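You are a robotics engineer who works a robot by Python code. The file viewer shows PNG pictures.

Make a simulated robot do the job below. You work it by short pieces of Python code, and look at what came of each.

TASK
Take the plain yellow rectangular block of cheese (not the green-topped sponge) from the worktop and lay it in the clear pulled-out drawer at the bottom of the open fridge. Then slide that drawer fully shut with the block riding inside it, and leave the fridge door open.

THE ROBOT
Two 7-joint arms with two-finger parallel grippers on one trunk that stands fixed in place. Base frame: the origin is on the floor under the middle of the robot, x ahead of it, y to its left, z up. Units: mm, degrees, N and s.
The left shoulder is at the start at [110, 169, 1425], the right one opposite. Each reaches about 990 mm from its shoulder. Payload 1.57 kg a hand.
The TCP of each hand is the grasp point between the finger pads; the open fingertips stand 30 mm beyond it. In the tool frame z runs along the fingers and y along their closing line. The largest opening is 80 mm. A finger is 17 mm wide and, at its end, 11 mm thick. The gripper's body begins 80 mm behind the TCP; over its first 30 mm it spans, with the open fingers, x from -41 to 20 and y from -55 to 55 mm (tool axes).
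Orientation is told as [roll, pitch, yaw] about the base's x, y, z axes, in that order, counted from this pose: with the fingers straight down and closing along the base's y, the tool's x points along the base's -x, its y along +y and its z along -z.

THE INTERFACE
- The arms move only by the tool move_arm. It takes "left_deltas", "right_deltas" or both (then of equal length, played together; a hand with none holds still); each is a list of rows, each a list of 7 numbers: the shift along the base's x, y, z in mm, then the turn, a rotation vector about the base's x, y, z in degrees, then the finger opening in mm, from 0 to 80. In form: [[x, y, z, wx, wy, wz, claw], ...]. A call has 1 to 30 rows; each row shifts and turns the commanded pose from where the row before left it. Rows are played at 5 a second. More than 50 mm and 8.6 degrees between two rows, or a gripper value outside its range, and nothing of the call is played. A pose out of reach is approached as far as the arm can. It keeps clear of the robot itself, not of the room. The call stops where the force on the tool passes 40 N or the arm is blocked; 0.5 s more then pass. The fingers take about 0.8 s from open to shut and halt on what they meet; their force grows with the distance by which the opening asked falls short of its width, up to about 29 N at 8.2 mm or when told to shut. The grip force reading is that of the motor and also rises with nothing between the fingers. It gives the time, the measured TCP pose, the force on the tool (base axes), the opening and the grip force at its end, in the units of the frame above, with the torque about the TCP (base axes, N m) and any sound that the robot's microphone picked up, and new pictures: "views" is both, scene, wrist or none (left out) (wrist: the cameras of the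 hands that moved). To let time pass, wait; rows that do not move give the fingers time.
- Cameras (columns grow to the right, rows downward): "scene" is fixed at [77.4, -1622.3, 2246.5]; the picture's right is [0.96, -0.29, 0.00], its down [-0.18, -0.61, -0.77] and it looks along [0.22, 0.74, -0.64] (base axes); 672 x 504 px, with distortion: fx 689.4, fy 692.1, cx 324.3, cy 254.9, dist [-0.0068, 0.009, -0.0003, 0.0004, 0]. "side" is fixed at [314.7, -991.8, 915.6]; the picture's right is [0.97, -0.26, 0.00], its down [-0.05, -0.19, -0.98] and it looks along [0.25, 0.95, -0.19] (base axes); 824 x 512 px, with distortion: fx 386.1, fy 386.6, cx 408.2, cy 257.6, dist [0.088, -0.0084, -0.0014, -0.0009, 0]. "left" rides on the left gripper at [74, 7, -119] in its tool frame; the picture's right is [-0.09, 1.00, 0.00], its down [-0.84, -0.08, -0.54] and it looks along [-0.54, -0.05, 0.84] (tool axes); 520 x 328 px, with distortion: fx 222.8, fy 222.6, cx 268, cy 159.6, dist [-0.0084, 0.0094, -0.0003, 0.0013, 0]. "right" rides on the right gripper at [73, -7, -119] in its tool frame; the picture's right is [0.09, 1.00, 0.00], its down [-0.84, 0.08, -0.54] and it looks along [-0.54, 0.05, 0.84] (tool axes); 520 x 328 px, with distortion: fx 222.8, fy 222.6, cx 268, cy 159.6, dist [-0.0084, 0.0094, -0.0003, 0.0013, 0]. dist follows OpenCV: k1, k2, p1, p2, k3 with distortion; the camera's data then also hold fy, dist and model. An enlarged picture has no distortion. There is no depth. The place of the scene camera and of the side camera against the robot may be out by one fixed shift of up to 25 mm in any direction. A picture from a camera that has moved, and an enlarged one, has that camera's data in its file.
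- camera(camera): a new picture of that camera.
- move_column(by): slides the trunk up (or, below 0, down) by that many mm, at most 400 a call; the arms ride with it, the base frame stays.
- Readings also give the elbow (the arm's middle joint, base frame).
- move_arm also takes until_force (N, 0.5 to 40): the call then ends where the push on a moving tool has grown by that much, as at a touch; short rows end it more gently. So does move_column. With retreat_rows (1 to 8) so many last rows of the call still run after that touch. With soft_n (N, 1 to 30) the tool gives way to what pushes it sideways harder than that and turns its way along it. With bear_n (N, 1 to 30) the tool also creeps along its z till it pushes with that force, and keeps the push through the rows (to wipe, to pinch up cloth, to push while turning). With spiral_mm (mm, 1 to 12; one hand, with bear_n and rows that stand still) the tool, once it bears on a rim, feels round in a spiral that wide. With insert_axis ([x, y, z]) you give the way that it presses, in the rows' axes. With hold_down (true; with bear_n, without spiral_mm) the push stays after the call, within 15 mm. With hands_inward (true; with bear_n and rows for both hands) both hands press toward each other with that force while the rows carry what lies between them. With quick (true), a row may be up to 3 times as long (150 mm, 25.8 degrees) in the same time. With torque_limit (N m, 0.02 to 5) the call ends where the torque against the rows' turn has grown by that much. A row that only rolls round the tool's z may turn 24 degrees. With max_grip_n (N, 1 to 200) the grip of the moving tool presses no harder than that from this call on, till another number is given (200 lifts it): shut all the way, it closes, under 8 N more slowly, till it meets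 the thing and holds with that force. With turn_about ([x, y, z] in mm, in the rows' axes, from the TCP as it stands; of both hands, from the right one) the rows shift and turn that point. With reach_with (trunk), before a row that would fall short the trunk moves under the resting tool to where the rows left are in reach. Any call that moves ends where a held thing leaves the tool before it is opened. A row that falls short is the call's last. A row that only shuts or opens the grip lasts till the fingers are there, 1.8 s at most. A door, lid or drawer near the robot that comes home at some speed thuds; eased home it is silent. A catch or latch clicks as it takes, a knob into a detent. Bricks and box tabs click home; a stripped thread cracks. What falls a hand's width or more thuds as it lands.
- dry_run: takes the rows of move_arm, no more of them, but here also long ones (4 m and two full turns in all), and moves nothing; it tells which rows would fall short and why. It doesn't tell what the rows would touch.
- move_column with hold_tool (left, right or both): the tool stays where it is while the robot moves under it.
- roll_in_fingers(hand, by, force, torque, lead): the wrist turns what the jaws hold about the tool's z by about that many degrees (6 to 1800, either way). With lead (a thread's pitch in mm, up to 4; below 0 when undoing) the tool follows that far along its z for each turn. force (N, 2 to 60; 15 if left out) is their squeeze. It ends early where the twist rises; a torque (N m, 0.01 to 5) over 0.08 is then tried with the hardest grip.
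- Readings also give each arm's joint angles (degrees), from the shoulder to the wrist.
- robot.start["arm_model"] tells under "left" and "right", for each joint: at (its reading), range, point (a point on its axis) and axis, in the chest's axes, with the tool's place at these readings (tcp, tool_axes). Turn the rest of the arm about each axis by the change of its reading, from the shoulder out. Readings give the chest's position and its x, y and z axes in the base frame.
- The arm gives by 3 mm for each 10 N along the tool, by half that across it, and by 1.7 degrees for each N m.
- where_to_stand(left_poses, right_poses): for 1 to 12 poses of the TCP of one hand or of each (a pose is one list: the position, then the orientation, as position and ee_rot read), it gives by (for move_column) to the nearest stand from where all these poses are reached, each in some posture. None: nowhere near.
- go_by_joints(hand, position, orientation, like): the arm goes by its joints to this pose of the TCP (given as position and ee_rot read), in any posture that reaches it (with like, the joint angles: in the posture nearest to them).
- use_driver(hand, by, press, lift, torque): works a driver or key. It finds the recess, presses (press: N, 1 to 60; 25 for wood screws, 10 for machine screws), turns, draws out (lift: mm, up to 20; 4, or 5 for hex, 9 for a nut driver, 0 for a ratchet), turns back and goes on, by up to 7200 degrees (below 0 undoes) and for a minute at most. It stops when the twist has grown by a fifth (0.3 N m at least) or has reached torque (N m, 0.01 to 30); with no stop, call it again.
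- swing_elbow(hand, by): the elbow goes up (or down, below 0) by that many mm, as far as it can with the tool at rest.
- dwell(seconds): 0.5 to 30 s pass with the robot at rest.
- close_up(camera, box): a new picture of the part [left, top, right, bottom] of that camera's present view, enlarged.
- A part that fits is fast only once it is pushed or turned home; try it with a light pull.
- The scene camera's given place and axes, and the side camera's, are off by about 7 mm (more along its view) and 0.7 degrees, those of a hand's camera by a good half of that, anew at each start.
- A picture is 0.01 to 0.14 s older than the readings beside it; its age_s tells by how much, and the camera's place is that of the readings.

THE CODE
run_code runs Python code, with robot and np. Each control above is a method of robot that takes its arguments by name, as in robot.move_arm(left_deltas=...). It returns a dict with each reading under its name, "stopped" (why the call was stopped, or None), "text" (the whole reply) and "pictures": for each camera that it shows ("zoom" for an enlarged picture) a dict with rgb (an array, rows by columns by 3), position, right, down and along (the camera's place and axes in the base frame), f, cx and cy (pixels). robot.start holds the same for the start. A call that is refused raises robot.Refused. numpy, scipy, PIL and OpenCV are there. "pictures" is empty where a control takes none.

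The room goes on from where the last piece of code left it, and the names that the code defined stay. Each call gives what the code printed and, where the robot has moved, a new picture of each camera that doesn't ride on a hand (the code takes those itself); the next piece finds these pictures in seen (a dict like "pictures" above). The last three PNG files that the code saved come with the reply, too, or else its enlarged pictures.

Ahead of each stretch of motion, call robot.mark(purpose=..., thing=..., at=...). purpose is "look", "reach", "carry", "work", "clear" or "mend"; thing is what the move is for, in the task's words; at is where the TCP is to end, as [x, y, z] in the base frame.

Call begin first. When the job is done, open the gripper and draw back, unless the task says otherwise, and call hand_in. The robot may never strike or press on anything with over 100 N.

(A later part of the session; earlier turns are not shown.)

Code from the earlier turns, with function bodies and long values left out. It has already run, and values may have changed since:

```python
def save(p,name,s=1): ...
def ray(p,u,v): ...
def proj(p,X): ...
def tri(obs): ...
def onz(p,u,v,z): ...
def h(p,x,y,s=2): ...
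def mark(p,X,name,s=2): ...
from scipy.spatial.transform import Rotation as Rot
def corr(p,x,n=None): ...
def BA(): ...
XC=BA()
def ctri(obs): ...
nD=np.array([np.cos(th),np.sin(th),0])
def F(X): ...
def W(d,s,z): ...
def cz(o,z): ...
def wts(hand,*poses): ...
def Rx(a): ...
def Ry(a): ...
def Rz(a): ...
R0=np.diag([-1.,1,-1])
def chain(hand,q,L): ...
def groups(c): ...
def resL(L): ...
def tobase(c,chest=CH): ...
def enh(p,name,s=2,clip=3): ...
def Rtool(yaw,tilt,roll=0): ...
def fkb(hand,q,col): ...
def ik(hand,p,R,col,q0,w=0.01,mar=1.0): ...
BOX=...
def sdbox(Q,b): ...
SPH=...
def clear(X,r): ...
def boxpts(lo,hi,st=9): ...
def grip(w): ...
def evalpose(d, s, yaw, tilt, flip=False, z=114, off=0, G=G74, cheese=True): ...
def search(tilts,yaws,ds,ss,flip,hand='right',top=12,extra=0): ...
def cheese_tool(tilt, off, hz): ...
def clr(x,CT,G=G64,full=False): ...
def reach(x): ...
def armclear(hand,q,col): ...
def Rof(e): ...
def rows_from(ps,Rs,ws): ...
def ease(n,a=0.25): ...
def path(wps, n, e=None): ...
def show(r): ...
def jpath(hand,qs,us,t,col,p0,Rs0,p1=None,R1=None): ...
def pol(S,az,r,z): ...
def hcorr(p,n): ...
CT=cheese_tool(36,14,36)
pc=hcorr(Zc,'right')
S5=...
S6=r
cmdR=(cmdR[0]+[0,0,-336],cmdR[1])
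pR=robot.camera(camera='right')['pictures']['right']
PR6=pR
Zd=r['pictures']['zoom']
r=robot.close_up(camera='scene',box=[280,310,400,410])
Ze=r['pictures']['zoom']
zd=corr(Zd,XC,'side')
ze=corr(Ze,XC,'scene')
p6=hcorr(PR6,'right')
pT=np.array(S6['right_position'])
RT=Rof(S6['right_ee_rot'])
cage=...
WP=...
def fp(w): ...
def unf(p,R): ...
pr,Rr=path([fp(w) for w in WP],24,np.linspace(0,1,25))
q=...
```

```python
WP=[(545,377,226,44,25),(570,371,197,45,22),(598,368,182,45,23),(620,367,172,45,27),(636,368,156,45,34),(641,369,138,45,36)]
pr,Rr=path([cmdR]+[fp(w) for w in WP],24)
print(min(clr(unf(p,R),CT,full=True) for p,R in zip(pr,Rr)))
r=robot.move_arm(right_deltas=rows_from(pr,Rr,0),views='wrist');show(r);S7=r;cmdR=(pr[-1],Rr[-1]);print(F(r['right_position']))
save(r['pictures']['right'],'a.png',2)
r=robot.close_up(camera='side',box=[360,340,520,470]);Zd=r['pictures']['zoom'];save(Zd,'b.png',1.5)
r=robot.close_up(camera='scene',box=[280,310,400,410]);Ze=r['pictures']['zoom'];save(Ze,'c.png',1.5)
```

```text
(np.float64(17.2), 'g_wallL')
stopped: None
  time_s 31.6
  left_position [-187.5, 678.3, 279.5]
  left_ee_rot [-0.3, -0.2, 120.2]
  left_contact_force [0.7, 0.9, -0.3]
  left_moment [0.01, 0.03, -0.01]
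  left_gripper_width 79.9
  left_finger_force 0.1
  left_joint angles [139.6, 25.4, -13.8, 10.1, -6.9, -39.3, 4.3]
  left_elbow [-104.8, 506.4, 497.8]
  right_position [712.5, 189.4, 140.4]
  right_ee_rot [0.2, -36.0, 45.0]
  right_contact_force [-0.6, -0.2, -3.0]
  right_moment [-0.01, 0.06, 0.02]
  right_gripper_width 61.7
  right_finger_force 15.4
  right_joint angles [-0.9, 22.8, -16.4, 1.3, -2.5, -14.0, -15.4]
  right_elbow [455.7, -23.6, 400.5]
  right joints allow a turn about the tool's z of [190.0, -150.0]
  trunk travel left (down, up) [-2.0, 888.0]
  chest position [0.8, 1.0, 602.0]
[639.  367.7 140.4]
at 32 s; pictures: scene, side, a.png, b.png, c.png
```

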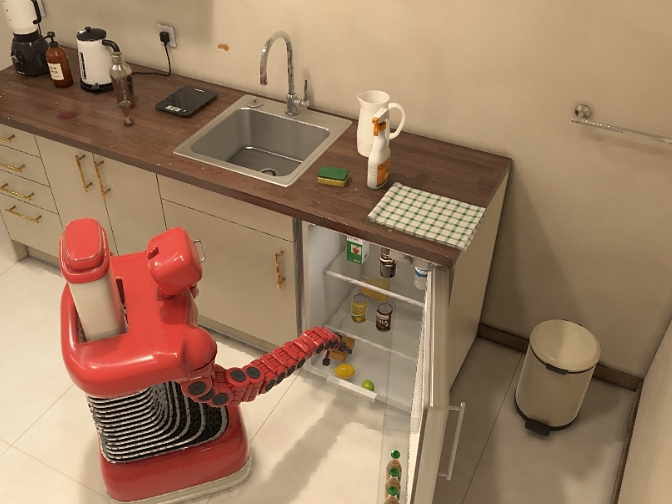

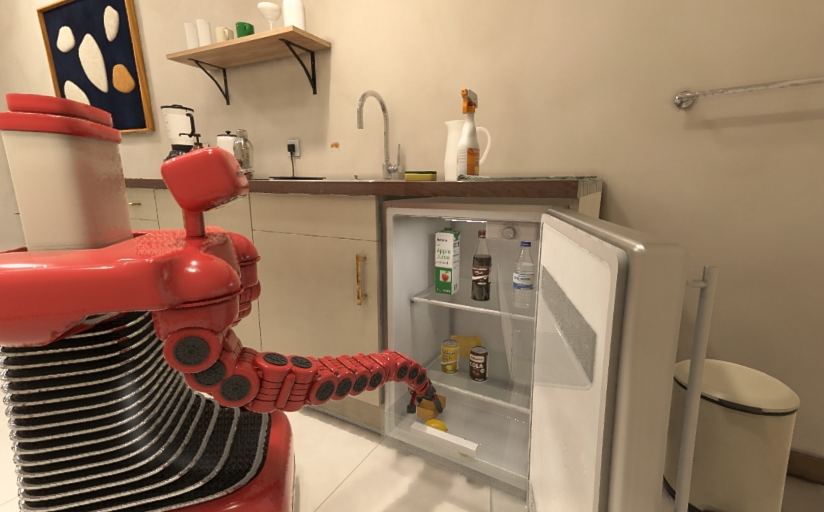

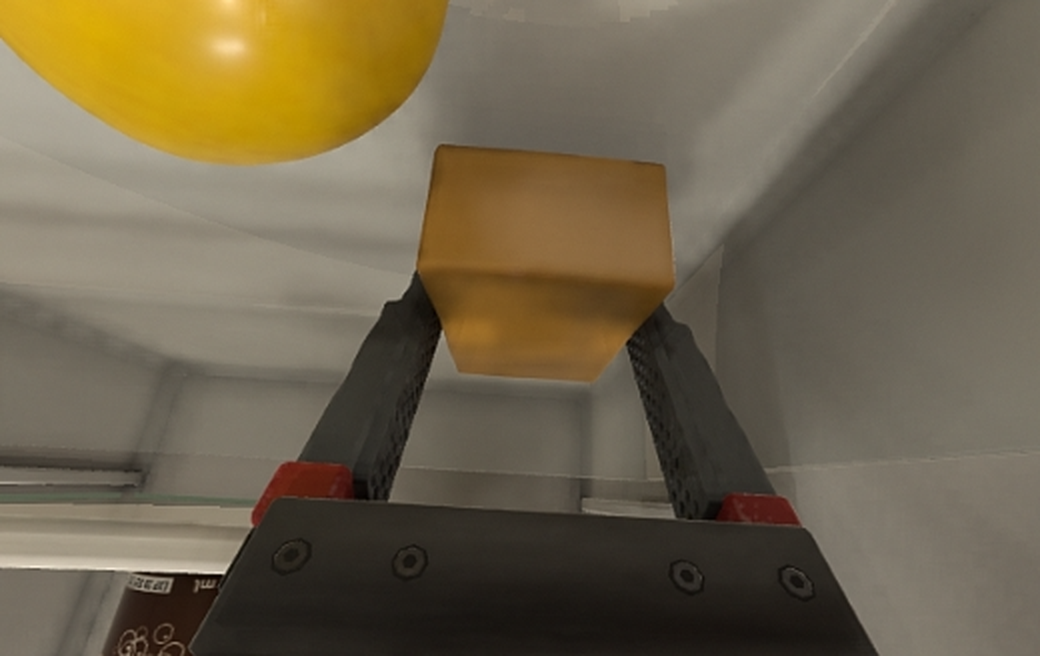

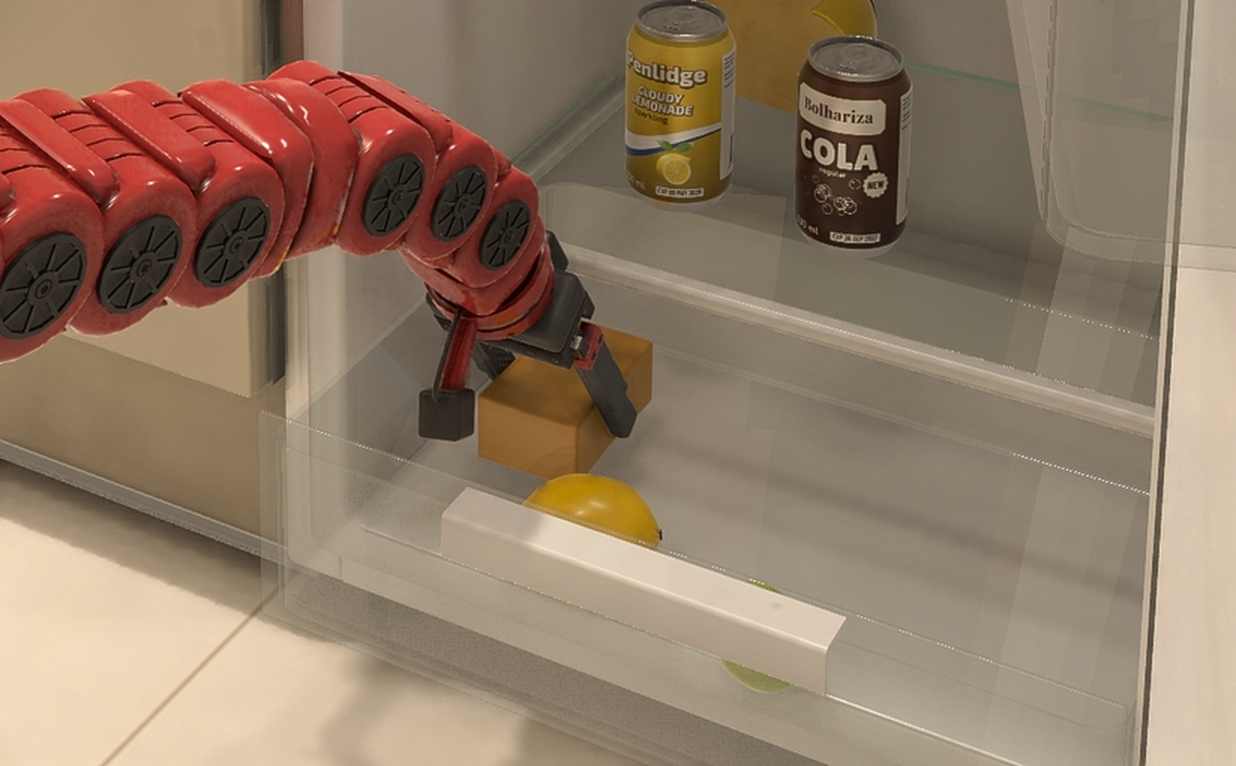

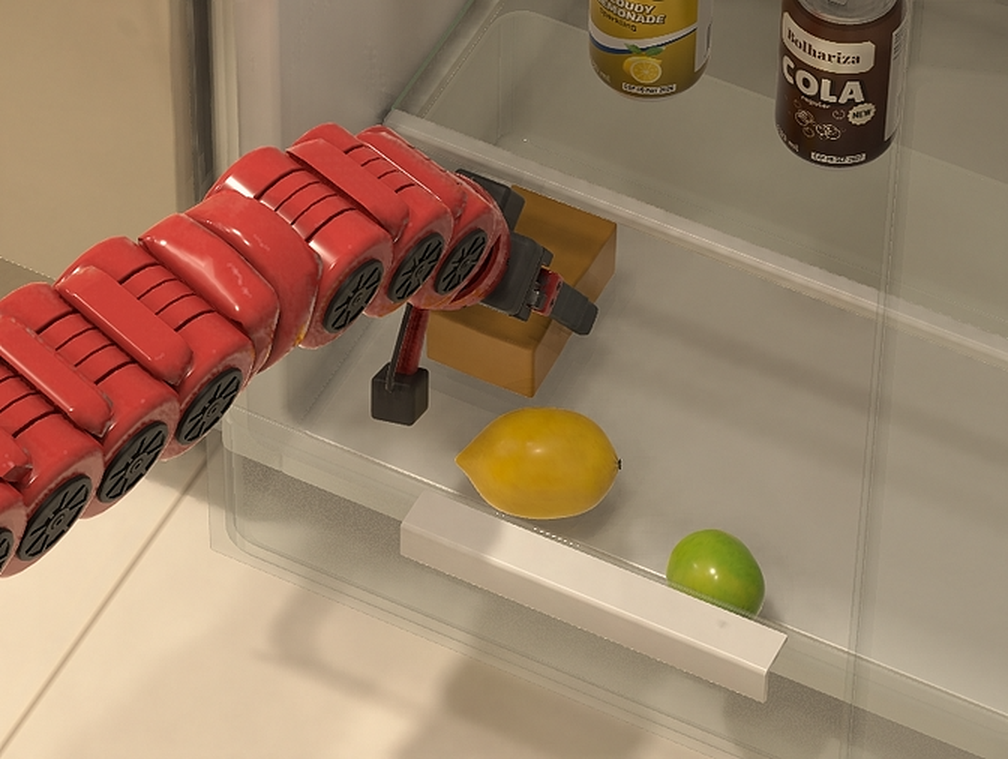

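```python
rows=[[0,0,-5,0,0,0,0]]*3+[[0,0,-3,0,0,0,0]]*6
dr=robot.dry_run(right_deltas=rows)['text'];print(dr)
r=robot.move_arm(right_deltas=rows,until_force=4,views='wrist');show(r);S8=r;print(F(r['right_position']))
save(r['pictures']['right'],'a.png',2)
r=robot.close_up(camera='side',box=[360,340,520,470]);Zd=r['pictures']['zoom'];save(Zd,'b.png',1.5)
```

```text
every row is in reach
stopped: stopped in row 7 (right hand): the force on the tool changed by as much as was asked; the commanded pose now lies on the row's line, as far along as the tool got
  time_s 33.5
  left_position [-188.4, 677.8, 278.2]
  left_ee_rot [-0.3, -0.1, 120.2]
  left_contact_force [0.1, 0.3, -0.6]
  left_moment [-0.01, 0.03, 0.01]
  left_gripper_width 79.9
  left_finger_force 0.0
  left_joint angles [139.6, 25.4, -13.9, 10.1, -6.9, -39.3, 4.3]
  left_elbow [-105.3, 502.5, 498.6]
  right_position [714.4, 187.1, 120.2]
  right_ee_rot [0.2, -36.0, 45.0]
  right_contact_force [-0.1, -0.5, -1.6]
  right_moment [-0.01, -0.02, 0.04]
  right_gripper_width 61.7
  right_finger_force 14.8
  right_joint angles [-7.3, 23.2, -12.2, 0.2, 3.2, -12.5, -19.2]
  right_elbow [460.9, -16.9, 398.2]
  right joints allow a turn about the tool's z of [220.0, -150.0]
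  trunk travel left (down, up) [-1.0, 889.0]
  chest position [0.7, 1.0, 602.0]
  stopped in row 7 (right hand) the force on the tool changed by as much as was asked; the commanded pose now lies on the row's line, as far along as the tool got
[638.8 370.6 120.2]
at 33 s; pictures: scene, side, a.png, b.png
```

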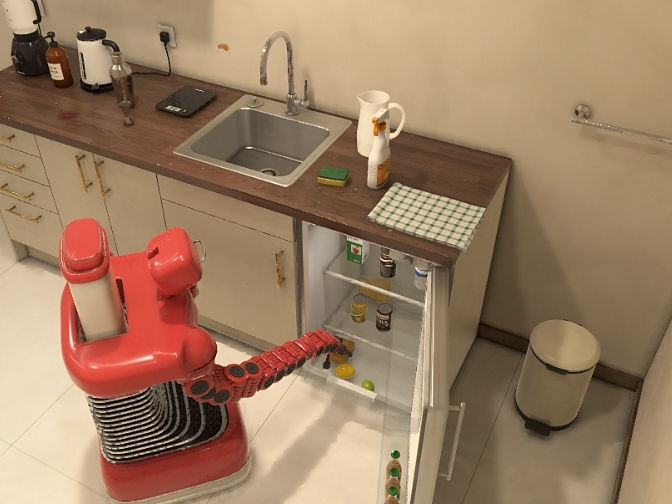

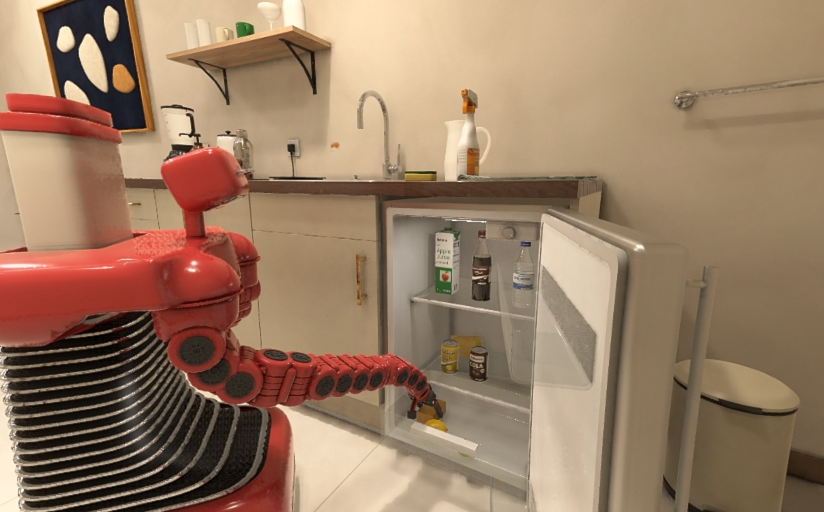

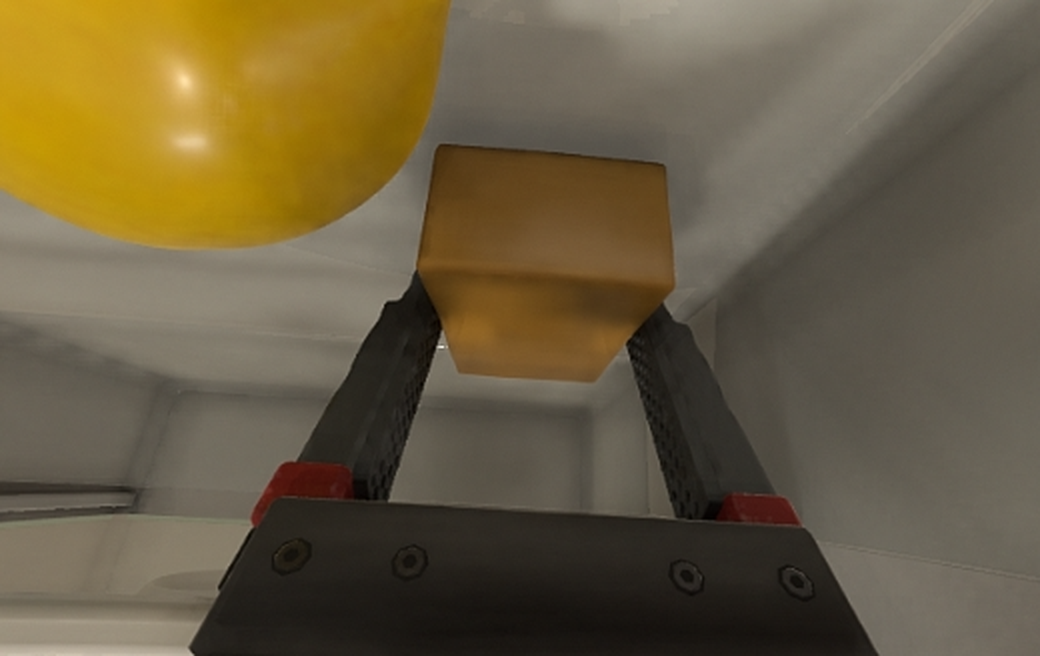

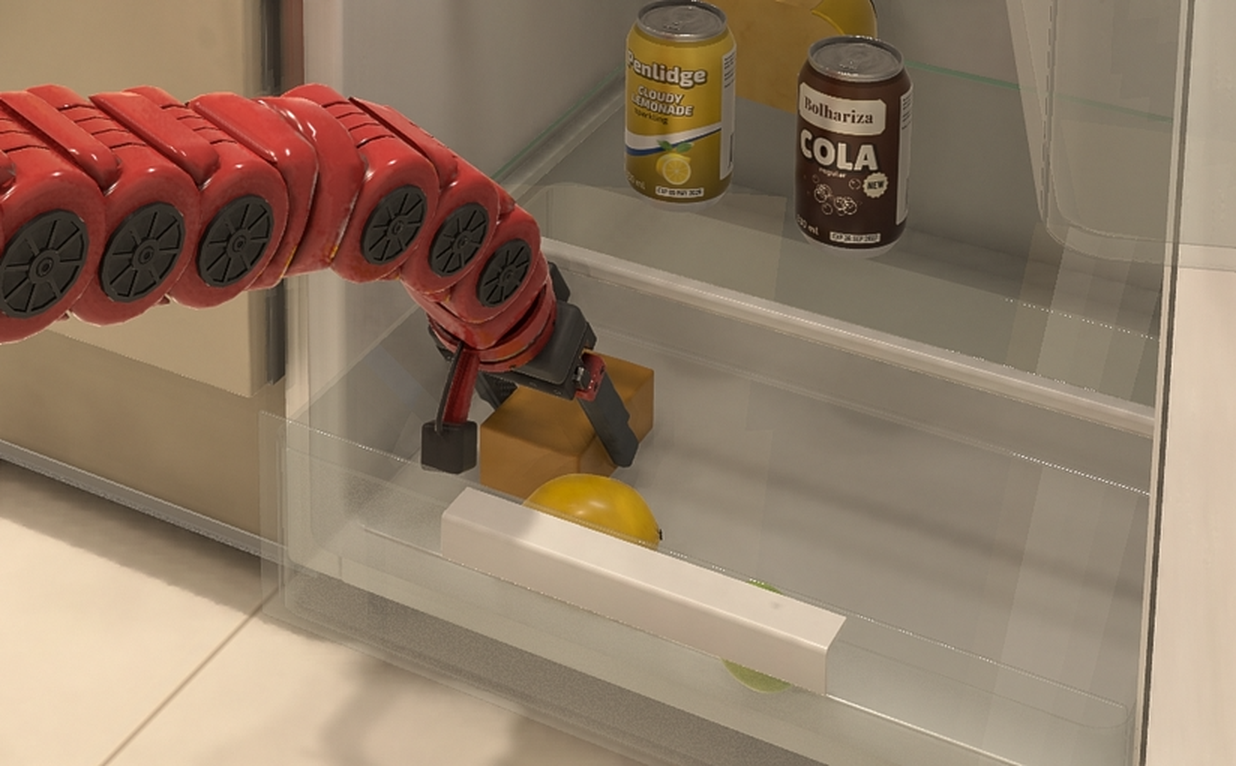

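```python
p5=hcorr(S5['pictures']['right'],'right')
print('drawer rear rim',F(onz(*h(p5,285,122),192)),F(onz(*h(p5,600,138),192)),'rear floor',F(onz(*h(p5,305,76),84)),F(onz(*h(p5,600,86),84)))
print('fridge back at floor',F(onz(*h(p5,348,188),74)),'glass rear edge',F(onz(*h(p5,335,238),214)),F(onz(*h(pc,900,735,2.4),214)),F(onz(*h(pc,890,593,2.4),74)))
p8=np.array(S8['right_position']);cmdR=(np.array([*cmdR[0][:2],118.5]),cmdR[1])
G0=grip(0);G76=grip(76)
for PS in [(378,505,205,25,33),(380,515,205,25,30),(380,490,205,22,33)]:
    OUT=[(638,369,140,45,36),(622,368,170,45,33),(585,370,200,44,30),(520,395,250,38,30),(430,PS[1]-35,262,28,30),(PS[0]+2,PS[1]-4,238,PS[3],PS[4]),PS]
    pr,Rr=path([cmdR]+[fp(w) for w in OUT],26)
    q=np.array(S8['right_joint angles']);mx=0;lo=999
    for p,R in zip(pr,Rr):
        q,e=ik('right',p,R,-737,q);mx=max(mx,e)
    print(PS,q.round(0),round(mx,1),min(clr(unf(p,R),None,G76 if F(p)[0]>500 else grip(30),full=True) for p,R in zip(pr,Rr)),max(np.linalg.norm(np.diff(pr,axis=0),axis=1)))
    rows=rows_from(pr,Rr,76)
    print(robot.dry_run(right_deltas=rows+[[*(nD*80),0,0,0,0]]*3)['text'][:300])
```

```text
drawer rear rim [786.5 720.7 192. ] [784.7 313.5 192. ] rear floor [796.2 730.1  84. ] [786.8 310.9  84. ]
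fridge back at floor [1027.7  751.1   74. ] glass rear edge [998.4 729.1 214. ] [1006.6  308.2  214. ] [1037.1  295.1   74. ]
(378, 505, 205, 25, 33) [ 47.  36. -35. -11.  46. -14. -35.] 93.0 (np.float64(14.1), 'g_handle') 22.15383714162056
every row is in reach
(380, 515, 205, 25, 30) [ 46.  36. -35. -10.  39. -15. -28.] 81.3 (np.float64(13.2), 'g_handle') 22.32956888393591
every row is in reach
(380, 490, 205, 22, 33) [ 44.  36. -35. -10.  40. -14. -24.] 100.7 (np.float64(11.3), 'g_handle') 20.924898095442064
right hand would fall short: row 25, 26 (row 25: the arm would meet the robot's body; short by 7.0 mm and 0.0 degrees; another posture of the arm reaches the last pose; with reach_with the robot looks for a place from which the rows are in reach)
at 33 s; pictures: scene, side
```

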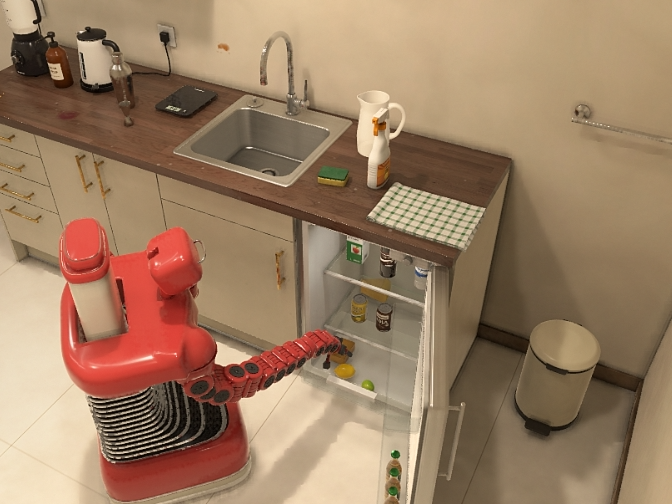

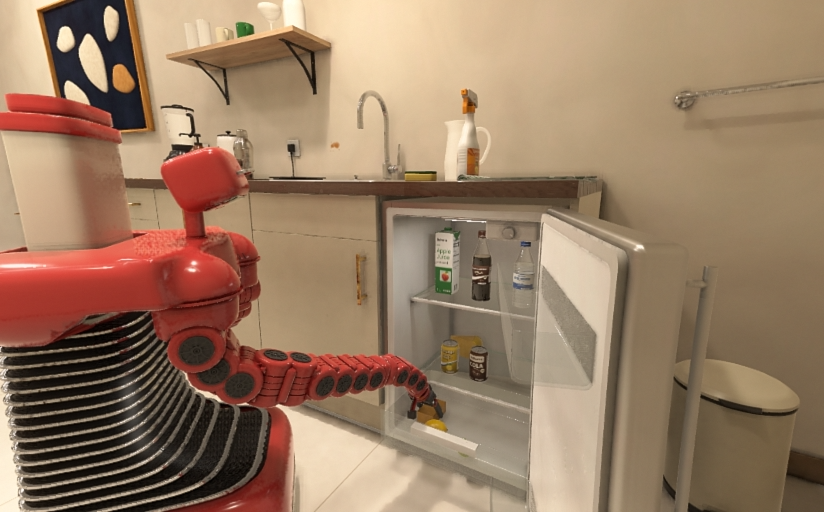

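```python
OUT=[(638,369,140,45,36),(622,368,170,45,33),(585,371,202,44,31),(520,398,252,38,30)]
pr,Rr=path([cmdR]+[fp(w) for w in OUT],14)
print(min(clr(unf(p,R),None,G76,full=True) for p,R in zip(pr,Rr)))
rows=[[0,0,0,0,0,0,76]]+rows_from(pr,Rr,76)
dr=robot.dry_run(right_deltas=rows)['text'];print(dr)
if dr.startswith('every row'):
    robot.mark(purpose='clear',thing='block of cheese',at=[float(v) for v in pr[-1]])
    r=robot.move_arm(right_deltas=rows,views='wrist');show(r);S9=r;cmdR=(pr[-1],Rr[-1]);print(F(r['right_position']))
    save(r['pictures']['right'],'a.png',2)
    r=robot.close_up(camera='side',box=[360,340,520,470]);Zd=r['pictures']['zoom'];save(Zd,'b.png',1.5)
    r=robot.close_up(camera='scene',box=[280,310,400,410]);Ze=r['pictures']['zoom'];save(Ze,'c.png',1.5)
```

```text
(np.float64(17.1), 'g_wallL')
every row is in reach
stopped: None
  time_s 37.9
  left_position [-188.3, 677.8, 278.3]
  left_ee_rot [-0.3, -0.2, 120.2]
  left_contact_force [-1.0, 0.2, -0.2]
  left_moment [0.0, 0.03, 0.02]
  left_gripper_width 79.9
  left_finger_force 0.0
  left_joint angles [139.6, 25.4, -13.9, 10.1, -6.9, -39.3, 4.3]
  left_elbow [-105.3, 502.5, 498.6]
  right_position [648.6, 84.8, 253.8]
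  right_ee_rot [0.4, -29.7, 37.7]
  right_contact_force [-0.1, 0.4, -0.3]
  right_moment [-0.02, 0.0, 0.0]
  right_gripper_width 76.5
  right_finger_force 0.1
  right_joint angles [7.8, 12.0, -32.2, 20.8, -41.7, -32.8, -31.6]
  right_elbow [367.6, -9.3, 404.9]
  right joints allow a turn about the tool's z of [200.0, -170.0]
  trunk travel left (down, up) [-1.0, 889.0]
  chest position [0.5, 0.9, 601.8]
[520.  396.9 253.8]
at 38 s; pictures: scene, side, a.png, b.png, c.png
```

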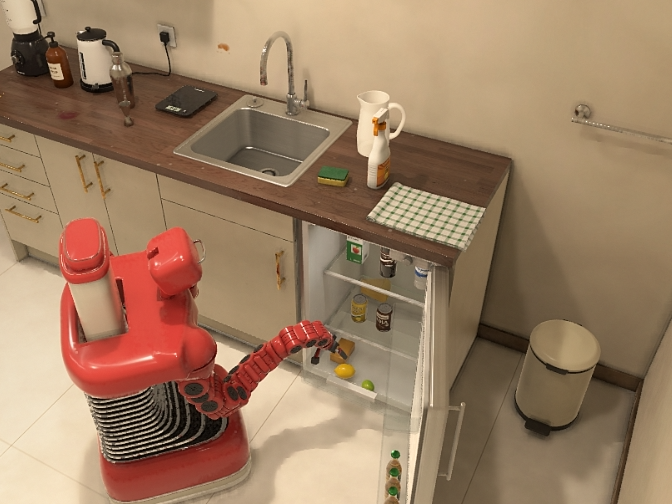

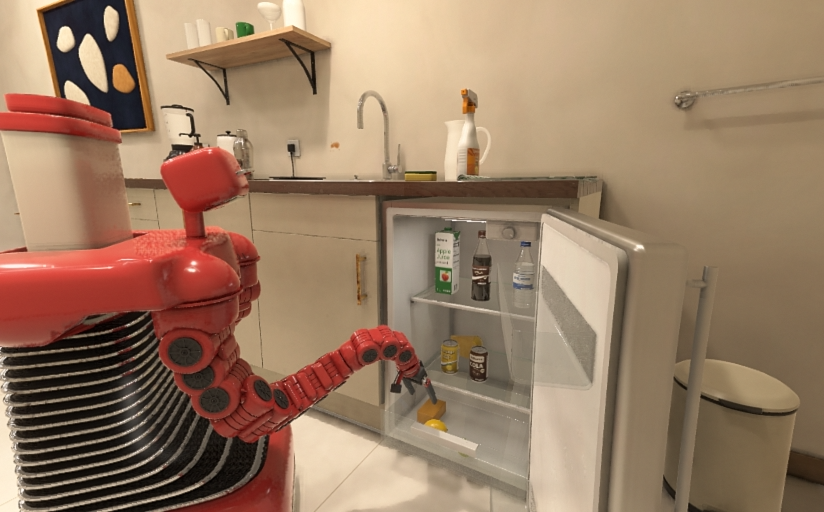

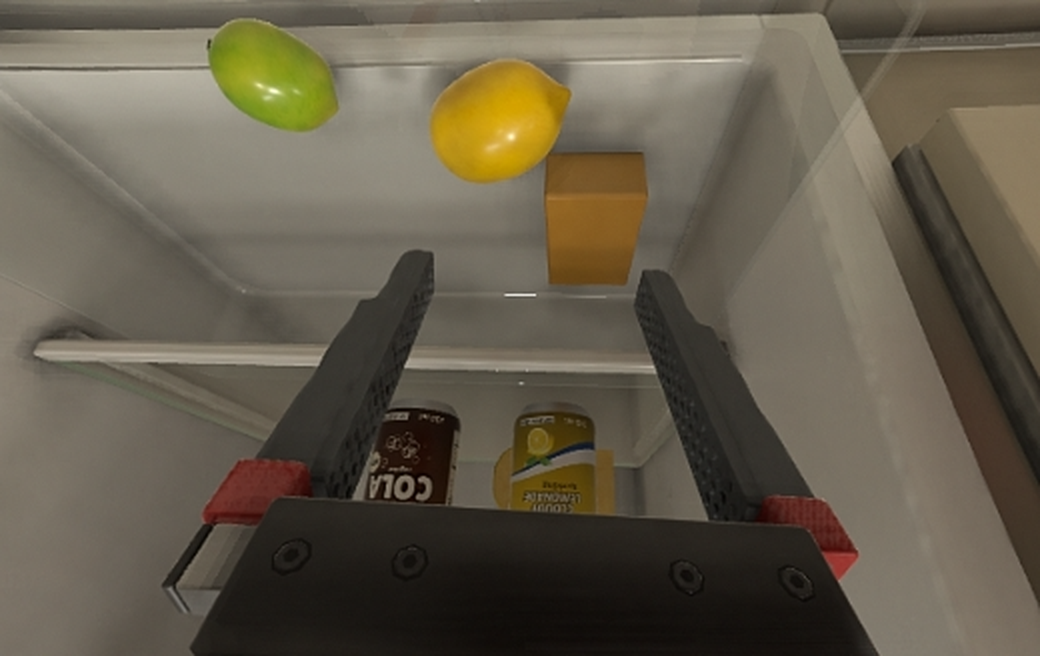

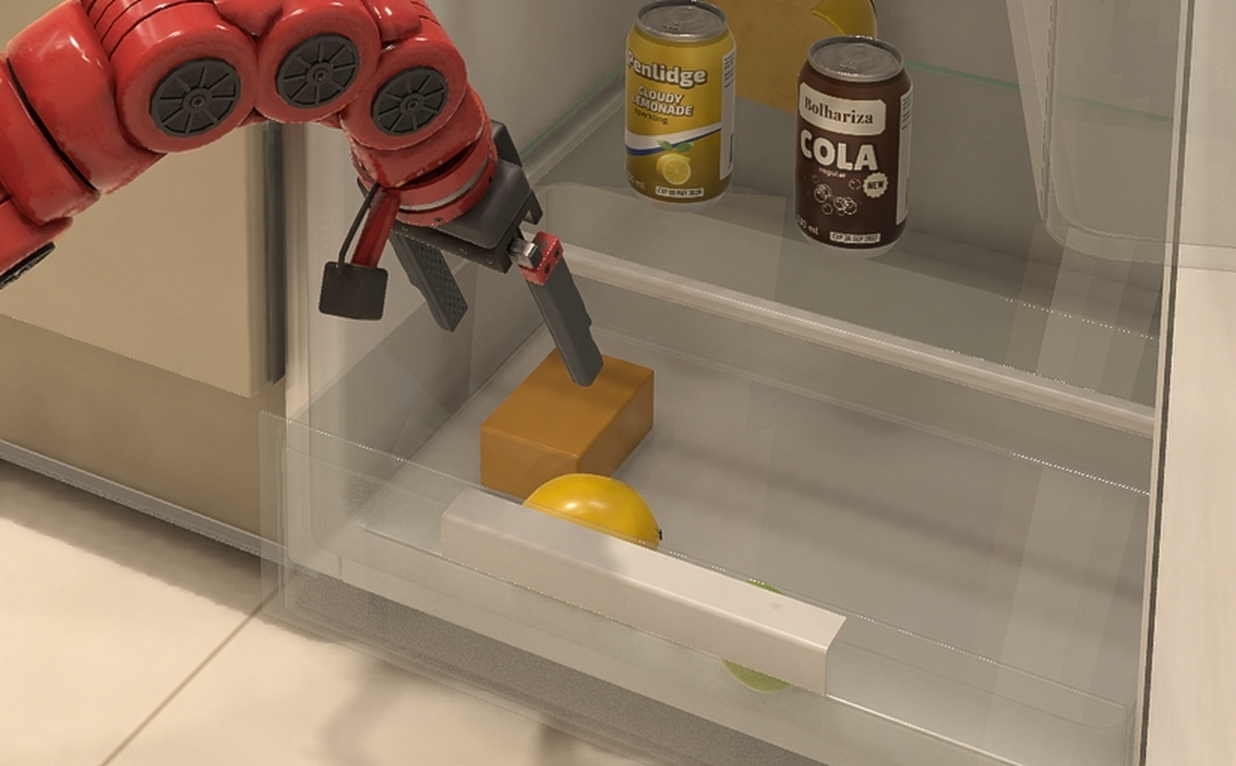

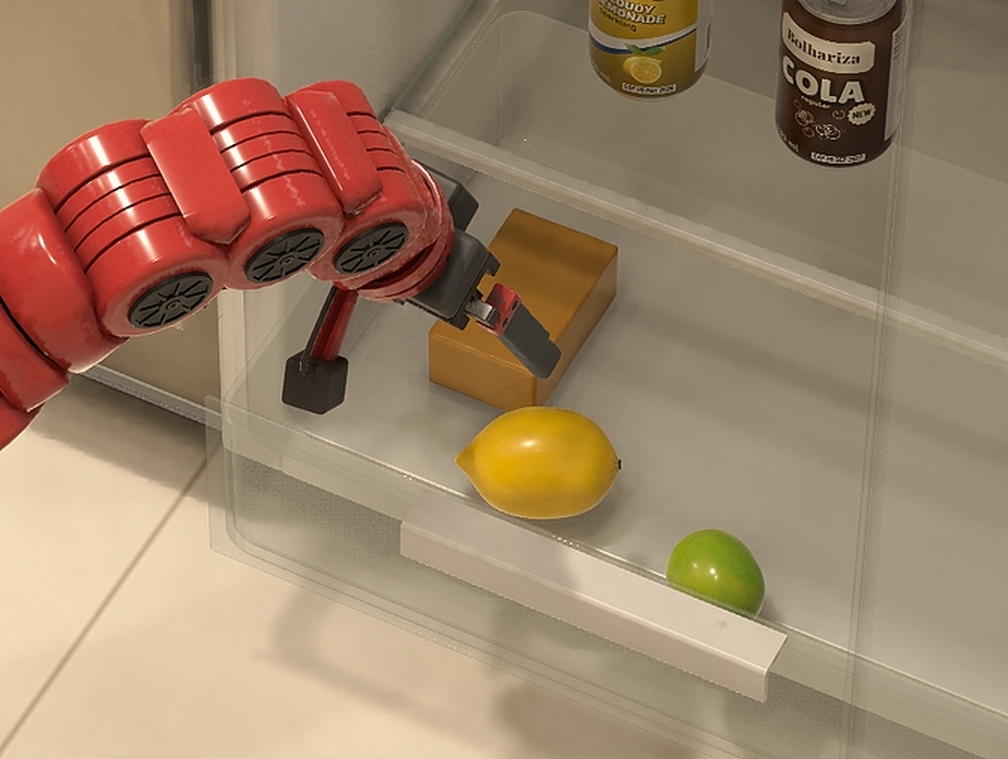

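```python
K=np.array([-7.,0,28])
def kp(d,s,z,yaw,t): R=Rtool(yaw,t);return (W(d,s,z)-R@K,R)
st=kp(403,515,183,25,30);print(F(st[0]))
pr,Rr=path([cmdR,fp((440,465,260,29,30)),fp((F(st[0])[0]+2,F(st[0])[1]-5,240,25,30)),st],15)
ws=[76]+list(np.linspace(66,0,8))+[0]*7
rows=rows_from(pr,Rr,ws)
push=[kp(d,515-0.06*(d-403),183,25+3*(d-403)/250,30+13*(d-403)/250) for d in np.linspace(403,663,9)]
dr=robot.dry_run(right_deltas=rows+rows_from([a[0] for a in push],[a[1] for a in push],0))['text'];print(dr)
q=np.array(S9['right_joint angles'])
for p,R,w in list(zip(pr,Rr,ws))[::2]:
    q,e=ik('right',p,R,-737,q);print(F(p),clr(unf(p,R),None,grip(w),full=True),q.round(0),round(e,1),armclear('right',q,-737))
hb={k:BOX.pop(k) for k in ['front','handle','wallL','wallR']};sph=dict(SPH);SPH.clear()
for p,R in push:
    q,e=ik('right',p,R,-737,q);print(F(p),clr(unf(p,R),None,G0,full=True),q.round(0),round(e,1),armclear('right',q,-737))
if dr.startswith('every row'):
    robot.mark(purpose='reach',thing='drawer',at=[float(v) for v in st[0]])
    r=robot.move_arm(right_deltas=rows,views='wrist');show(r);S10=r;cmdR=st;print(F(r['right_position']))
    save(r['pictures']['right'],'a.png',2)
    r=robot.close_up(camera='side',box=[380,360,540,490]);Zd=r['pictures']['zoom'];save(Zd,'b.png',1.5)
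    r=robot.close_up(camera='scene',box=[290,330,410,430]);Ze=r['pictures']['zoom'];save(Ze,'c.png',1.5)
```

```text
[384.1 508.2 203.7]
every row is in reach
[520. 398. 252.] (np.float64(55.5), 'g_fridgeL') [  7.  12. -32.  21. -43. -32. -32.] 0.0 (86, 'fridgeL')
[509.6 407.4 254.8] (np.float64(61.1), 'g_front') [  7.  11. -33.  22. -45. -33. -34.] 0.0 (99, 'fridgeL')
[486.5 427.4 258.5] (np.float64(44.2), 'g_front') [  8.  11. -34.  23. -49. -33. -37.] 0.0 (125, 'fridgeL')
[460.7 448.6 259.9] (np.float64(33.3), 'g_front') [  8.  10. -35.  25. -53. -34. -41.] 0.0 (155, 'fridgeL')
[434.2 469.4 259.7] (np.float64(31.5), 'g_handle') [  8.   9. -35.  26. -54. -34. -45.] 0.0 (166, 'handle')
[401.4 492.2 251.7] (np.float64(25.8), 'g_handle') [ 10.   9. -35.  28. -55. -34. -49.] 0.0 (171, 'handle')
[385.1 504.3 235.4] (np.float64(20.4), 'g_handle') [ 11.   8. -35.  28. -53. -34. -51.] 0.0 (164, 'handle')
[383.8 507.7 209.9] (np.float64(14.4), 'g_handle') [ 13.   7. -33.  28. -49. -33. -51.] 0.0 (144, 'handle')
[384.1 508.2 203.7] (np.float64(133.7), 'g_lowbin') [ 14.   7. -33.  27. -48. -33. -50.] 0.0 (203, 'lowbin')
[416.  506.2 203.1] (np.float64(138.2), 'g_lowbin') [ 14.   7. -31.  26. -42. -32. -45.] 0.0 (195, 'lowbin')
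[447.9 504.2 202.5] (np.float64(137.7), 'g_lowbin') [ 14.   8. -29.  24. -37. -30. -39.] 0.0 (189, 'lowbin')
[479.8 502.2 201.9] (np.float64(137.3), 'g_lowbin') [ 14.   9. -27.  22. -32. -29. -33.] 0.0 (183, 'fridgeL')
[511.8 500.2 201.2] (np.float64(114.8), 'g_shelf') [ 13.  11. -25.  19. -27. -27. -27.] 0.0 (167, 'fridgeL')
[543.7 498.2 200.6] (np.float64(82.9), 'g_shelf') [ 11.  13. -22.  17. -22. -25. -21.] 0.0 (153, 'fridgeL')
[575.7 496.3 199.9] (np.float64(51.8), 'g_shelf') [  8.  15. -19.  14. -17. -23. -15.] 0.0 (140, 'fridgeL')
[607.7 494.3 199.2] (np.float64(24.4), 'g_shelf') [  4.  18. -15.  11. -11. -20. -11.] 0.0 (127, 'fridgeL')
[639.7 492.4 198.5] (np.float64(1.5), 'g_shelf') [ -4.  21. -10.   7.  -4. -16.  -8.] 0.0 (107, 'shelf')
stopped: None
  time_s 41.2
  left_position [-188.4, 677.8, 278.2]
  left_ee_rot [-0.3, -0.1, 120.2]
  left_contact_force [0.3, -1.0, 0.0]
  left_moment [0.03, -0.01, 0.02]
  left_gripper_width 79.9
  left_finger_force 0.1
  left_joint angles [139.5, 25.5, -13.8, 10.1, -6.8, -39.3, 4.3]
  left_elbow [-105.3, 502.5, 498.6]
  right_position [629.6, -90.5, 206.3]
  right_ee_rot [0.1, -29.9, 24.9]
  right_contact_force [0.1, 0.8, -0.4]
  right_moment [-0.03, 0.02, 0.01]
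  right_gripper_width 0.0
  right_finger_force 0.1
  right_joint angles [11.3, 7.3, -28.8, 27.9, -41.6, -34.6, -47.5]
  right_elbow [348.2, -64.4, 361.1]
  right joints allow a turn about the tool's z of [0.0, -180.0]
  trunk travel left (down, up) [-1.0, 889.0]
  chest position [0.6, 0.1, 600.4]
[383.  507.9 206.3]
at 41 s; pictures: scene, side, a.png, b.png, c.png
```

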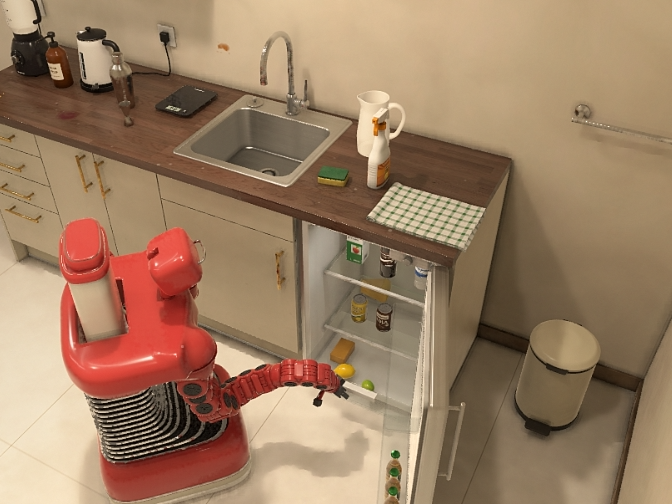

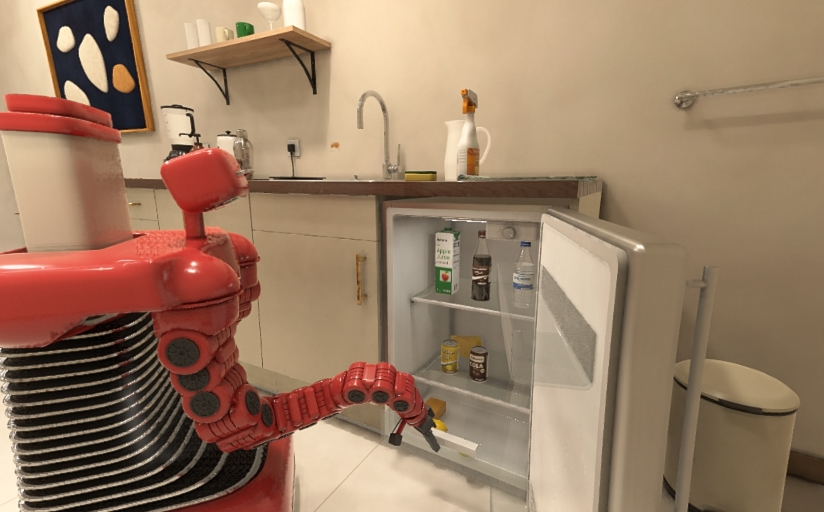

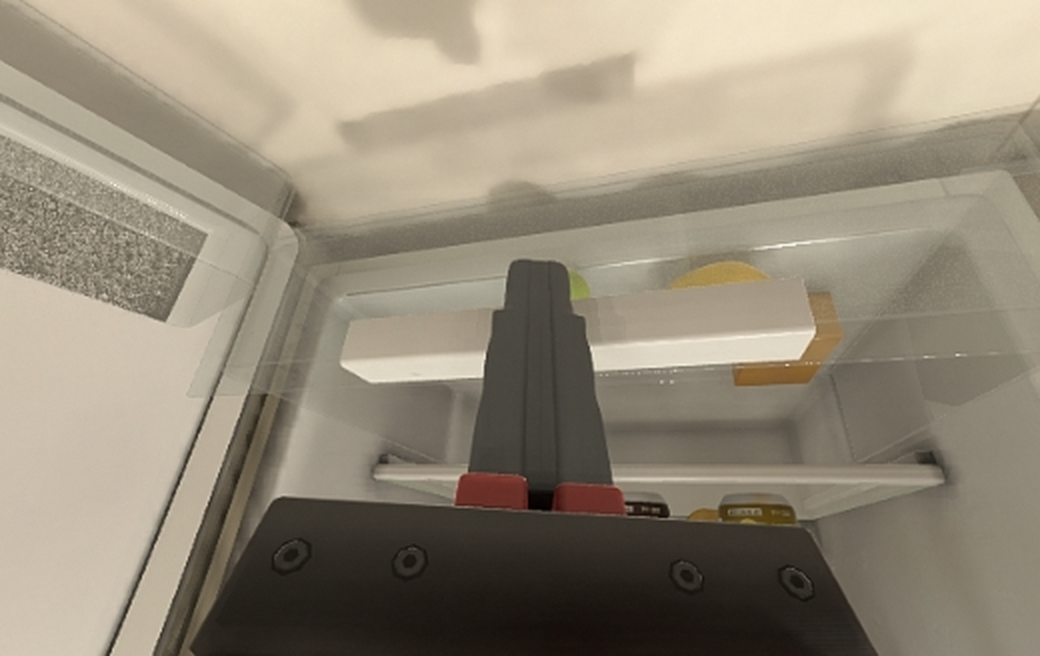

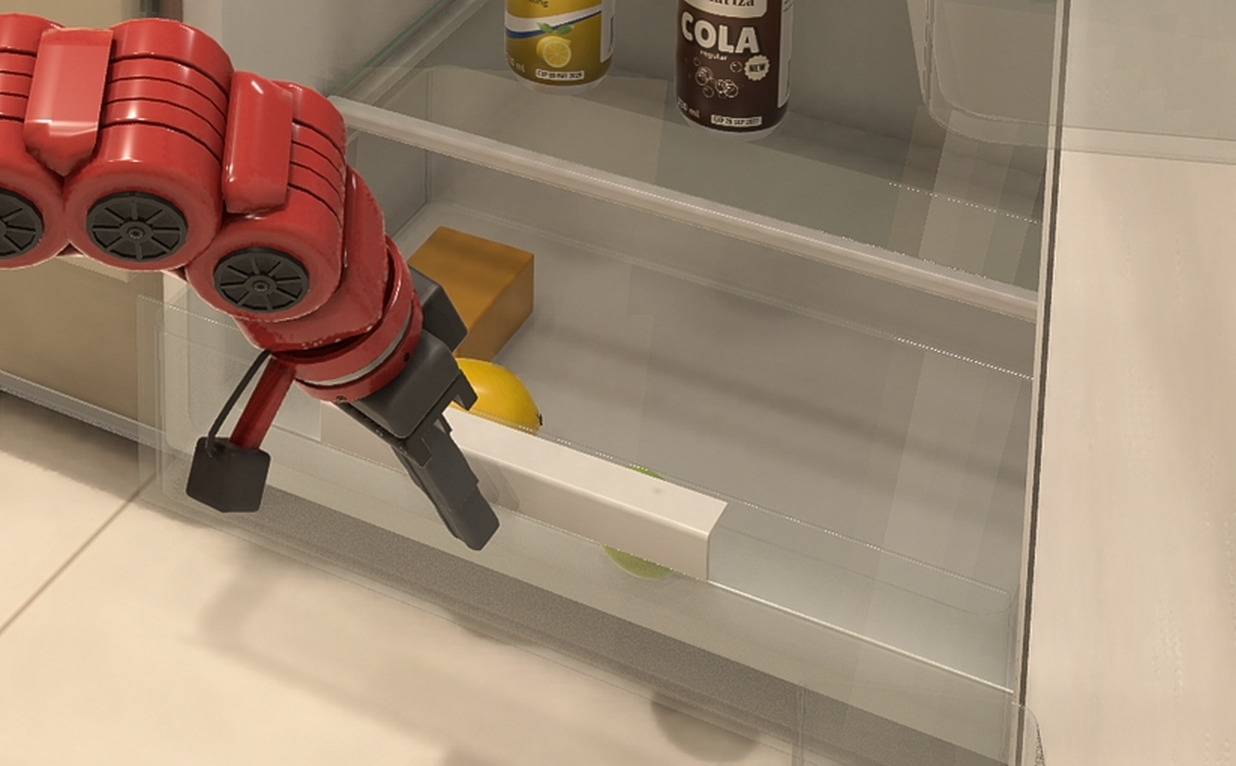

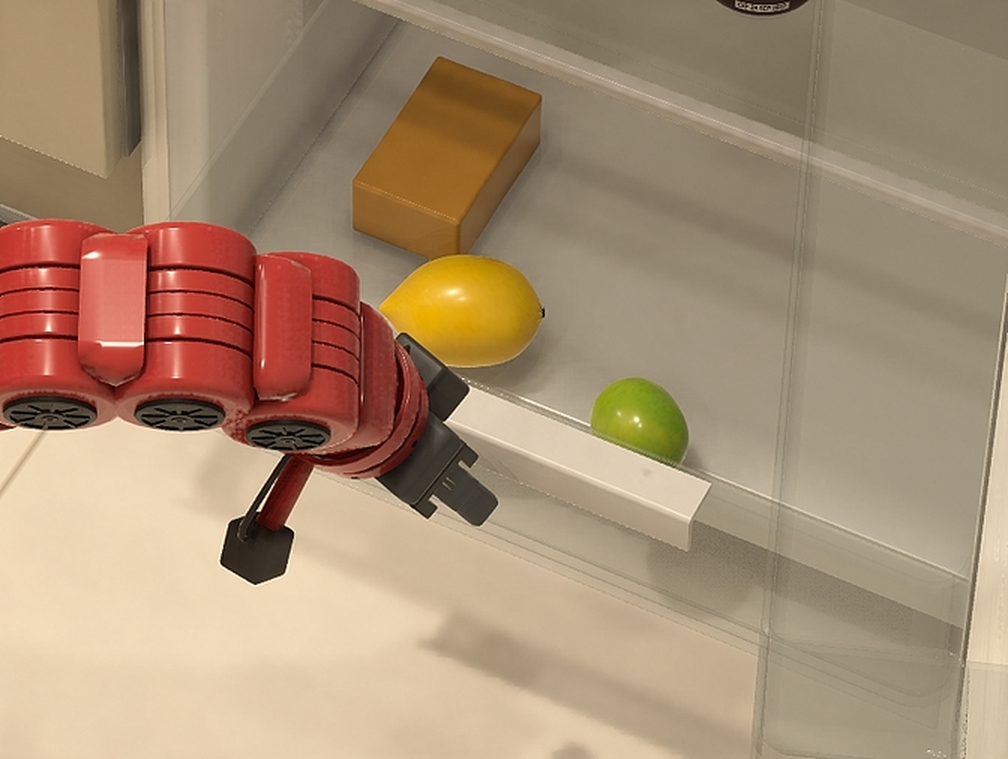

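```python
p10=hcorr(S10['pictures']['right'],'right');zd=corr(Zd,XC,'side');ze=corr(Ze,XC,'scene')
print('lip bottom R',*[F(v) if i==0 else v for i,v in enumerate(tri([h(p10,349,320),h(zd,708,580,1.5),h(ze,688,549,1.5)]))])
print('lip top R',*[F(v) if i==0 else v for i,v in enumerate(tri([h(p10,341,365),h(zd,709,537,1.5),h(ze,691,517,1.5)]))])
print('tip edge',F(tri([h(zd,498,525,1.5),h(ze,498,503,1.5)])[0]),'K',F(np.array(S10['right_position'])+Rof(S10['right_ee_rot'])@K))
ds=np.linspace(403,668,31)
push=[kp(d,515-0.04*(d-403),183,25+3*(d-403)/250,30+13*(d-403)/250) for d in ds]
rows=rows_from([a[0] for a in push],[a[1] for a in push],0)
dr=robot.dry_run(right_deltas=rows)['text'];print(dr)
robot.mark(purpose='work',thing='drawer',at=[float(v) for v in push[-4][0]])
r=robot.move_arm(right_deltas=rows,until_force=14,views='wrist');show(r);S11=r;print(r['text'][-400:])
print('K',F(np.array(r['right_position'])+Rof(r['right_ee_rot'])@K),F(r['right_contact_force']))
save(r['pictures']['right'],'a.png',2)
r=robot.close_up(camera='side',box=[380,340,540,470]);Zd=r['pictures']['zoom'];save(Zd,'b.png',1.5)
r=robot.close_up(camera='scene',box=[300,290,440,410]);Ze=r['pictures']['zoom'];save(Ze,'c.png',1.5)
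```

```text
lip bottom R [425.  616.8 175.8] [2.5, 1.4, 1.2]
lip top R [426.3 616.2 198.2] [3.5, 2.7, 0.8]
tip edge [399.7 524.8 183.8] K [401.8 514.6 185.5]
every row is in reach
stopped: stopped in row 26 (right hand): the force on the tool changed by as much as was asked; the commanded pose now lies on the row's line, as far along as the tool got
  time_s 50.8
  left_position [-188.5, 677.8, 278.3]
  left_ee_rot [-0.3, -0.1, 120.2]
  left_contact_force [-0.7, 0.1, -0.1]
  left_moment [-0.02, 0.02, 0.02]
  left_gripper_width 79.9
  left_finger_force 0.1
  left_joint angles [139.5, 25.4, -13.8, 10.1, -6.8, -39.3, 4.3]
  left_elbow [-105.9, 504.9, 498.5]
  right_position [774.3, 65.4, 198.6]
  right_ee_rot [0.0, -40.7, 27.7]
  right_contact_force [-2.7, -3.3, 1.9]
  right_moment [-0.02, 0.01, -0.01]
  right_gripper_width 0.0
  right_finger_force 0.0
  right_joint angles [18.8, 18.8, -24.1, 7.5, -19.7, -18.3, -7.2]
  right_elbow [449.6, -82.2, 393.3]
  right joints allow a turn about the tool's z of [180.0, -180.0]
  trunk travel left (down, up) [0.0, 890.0]
  chest position [1.1, 0.5, 600.7]
  heard thud
  stopped in row 26 (right hand) the force on the tool changed by as much as was asked; the commanded pose now lies on the row's line, as far along as the tool got

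right joints allow a turn about the tool's z of: [180.0, -180.0]
trunk travel left (down, up): [0.0, 890.0]
chest position: [1.1, 0.5, 600.7]
chest axes: [[1.0, 0.0005, -0.001], [-0.0005, 1.0, -0.0014], [0.001, 0.0014, 1.0]]
heard: thud
stopped in row 26 (right hand): the force on the tool changed by as much as was asked; the commanded pose now lies on the row's line, as far along as the tool got
K [618.  506.1 181.9] [-4.2  0.4  1.9]
at 51 s; pictures: scene, side, a.png, b.png, c.png
```

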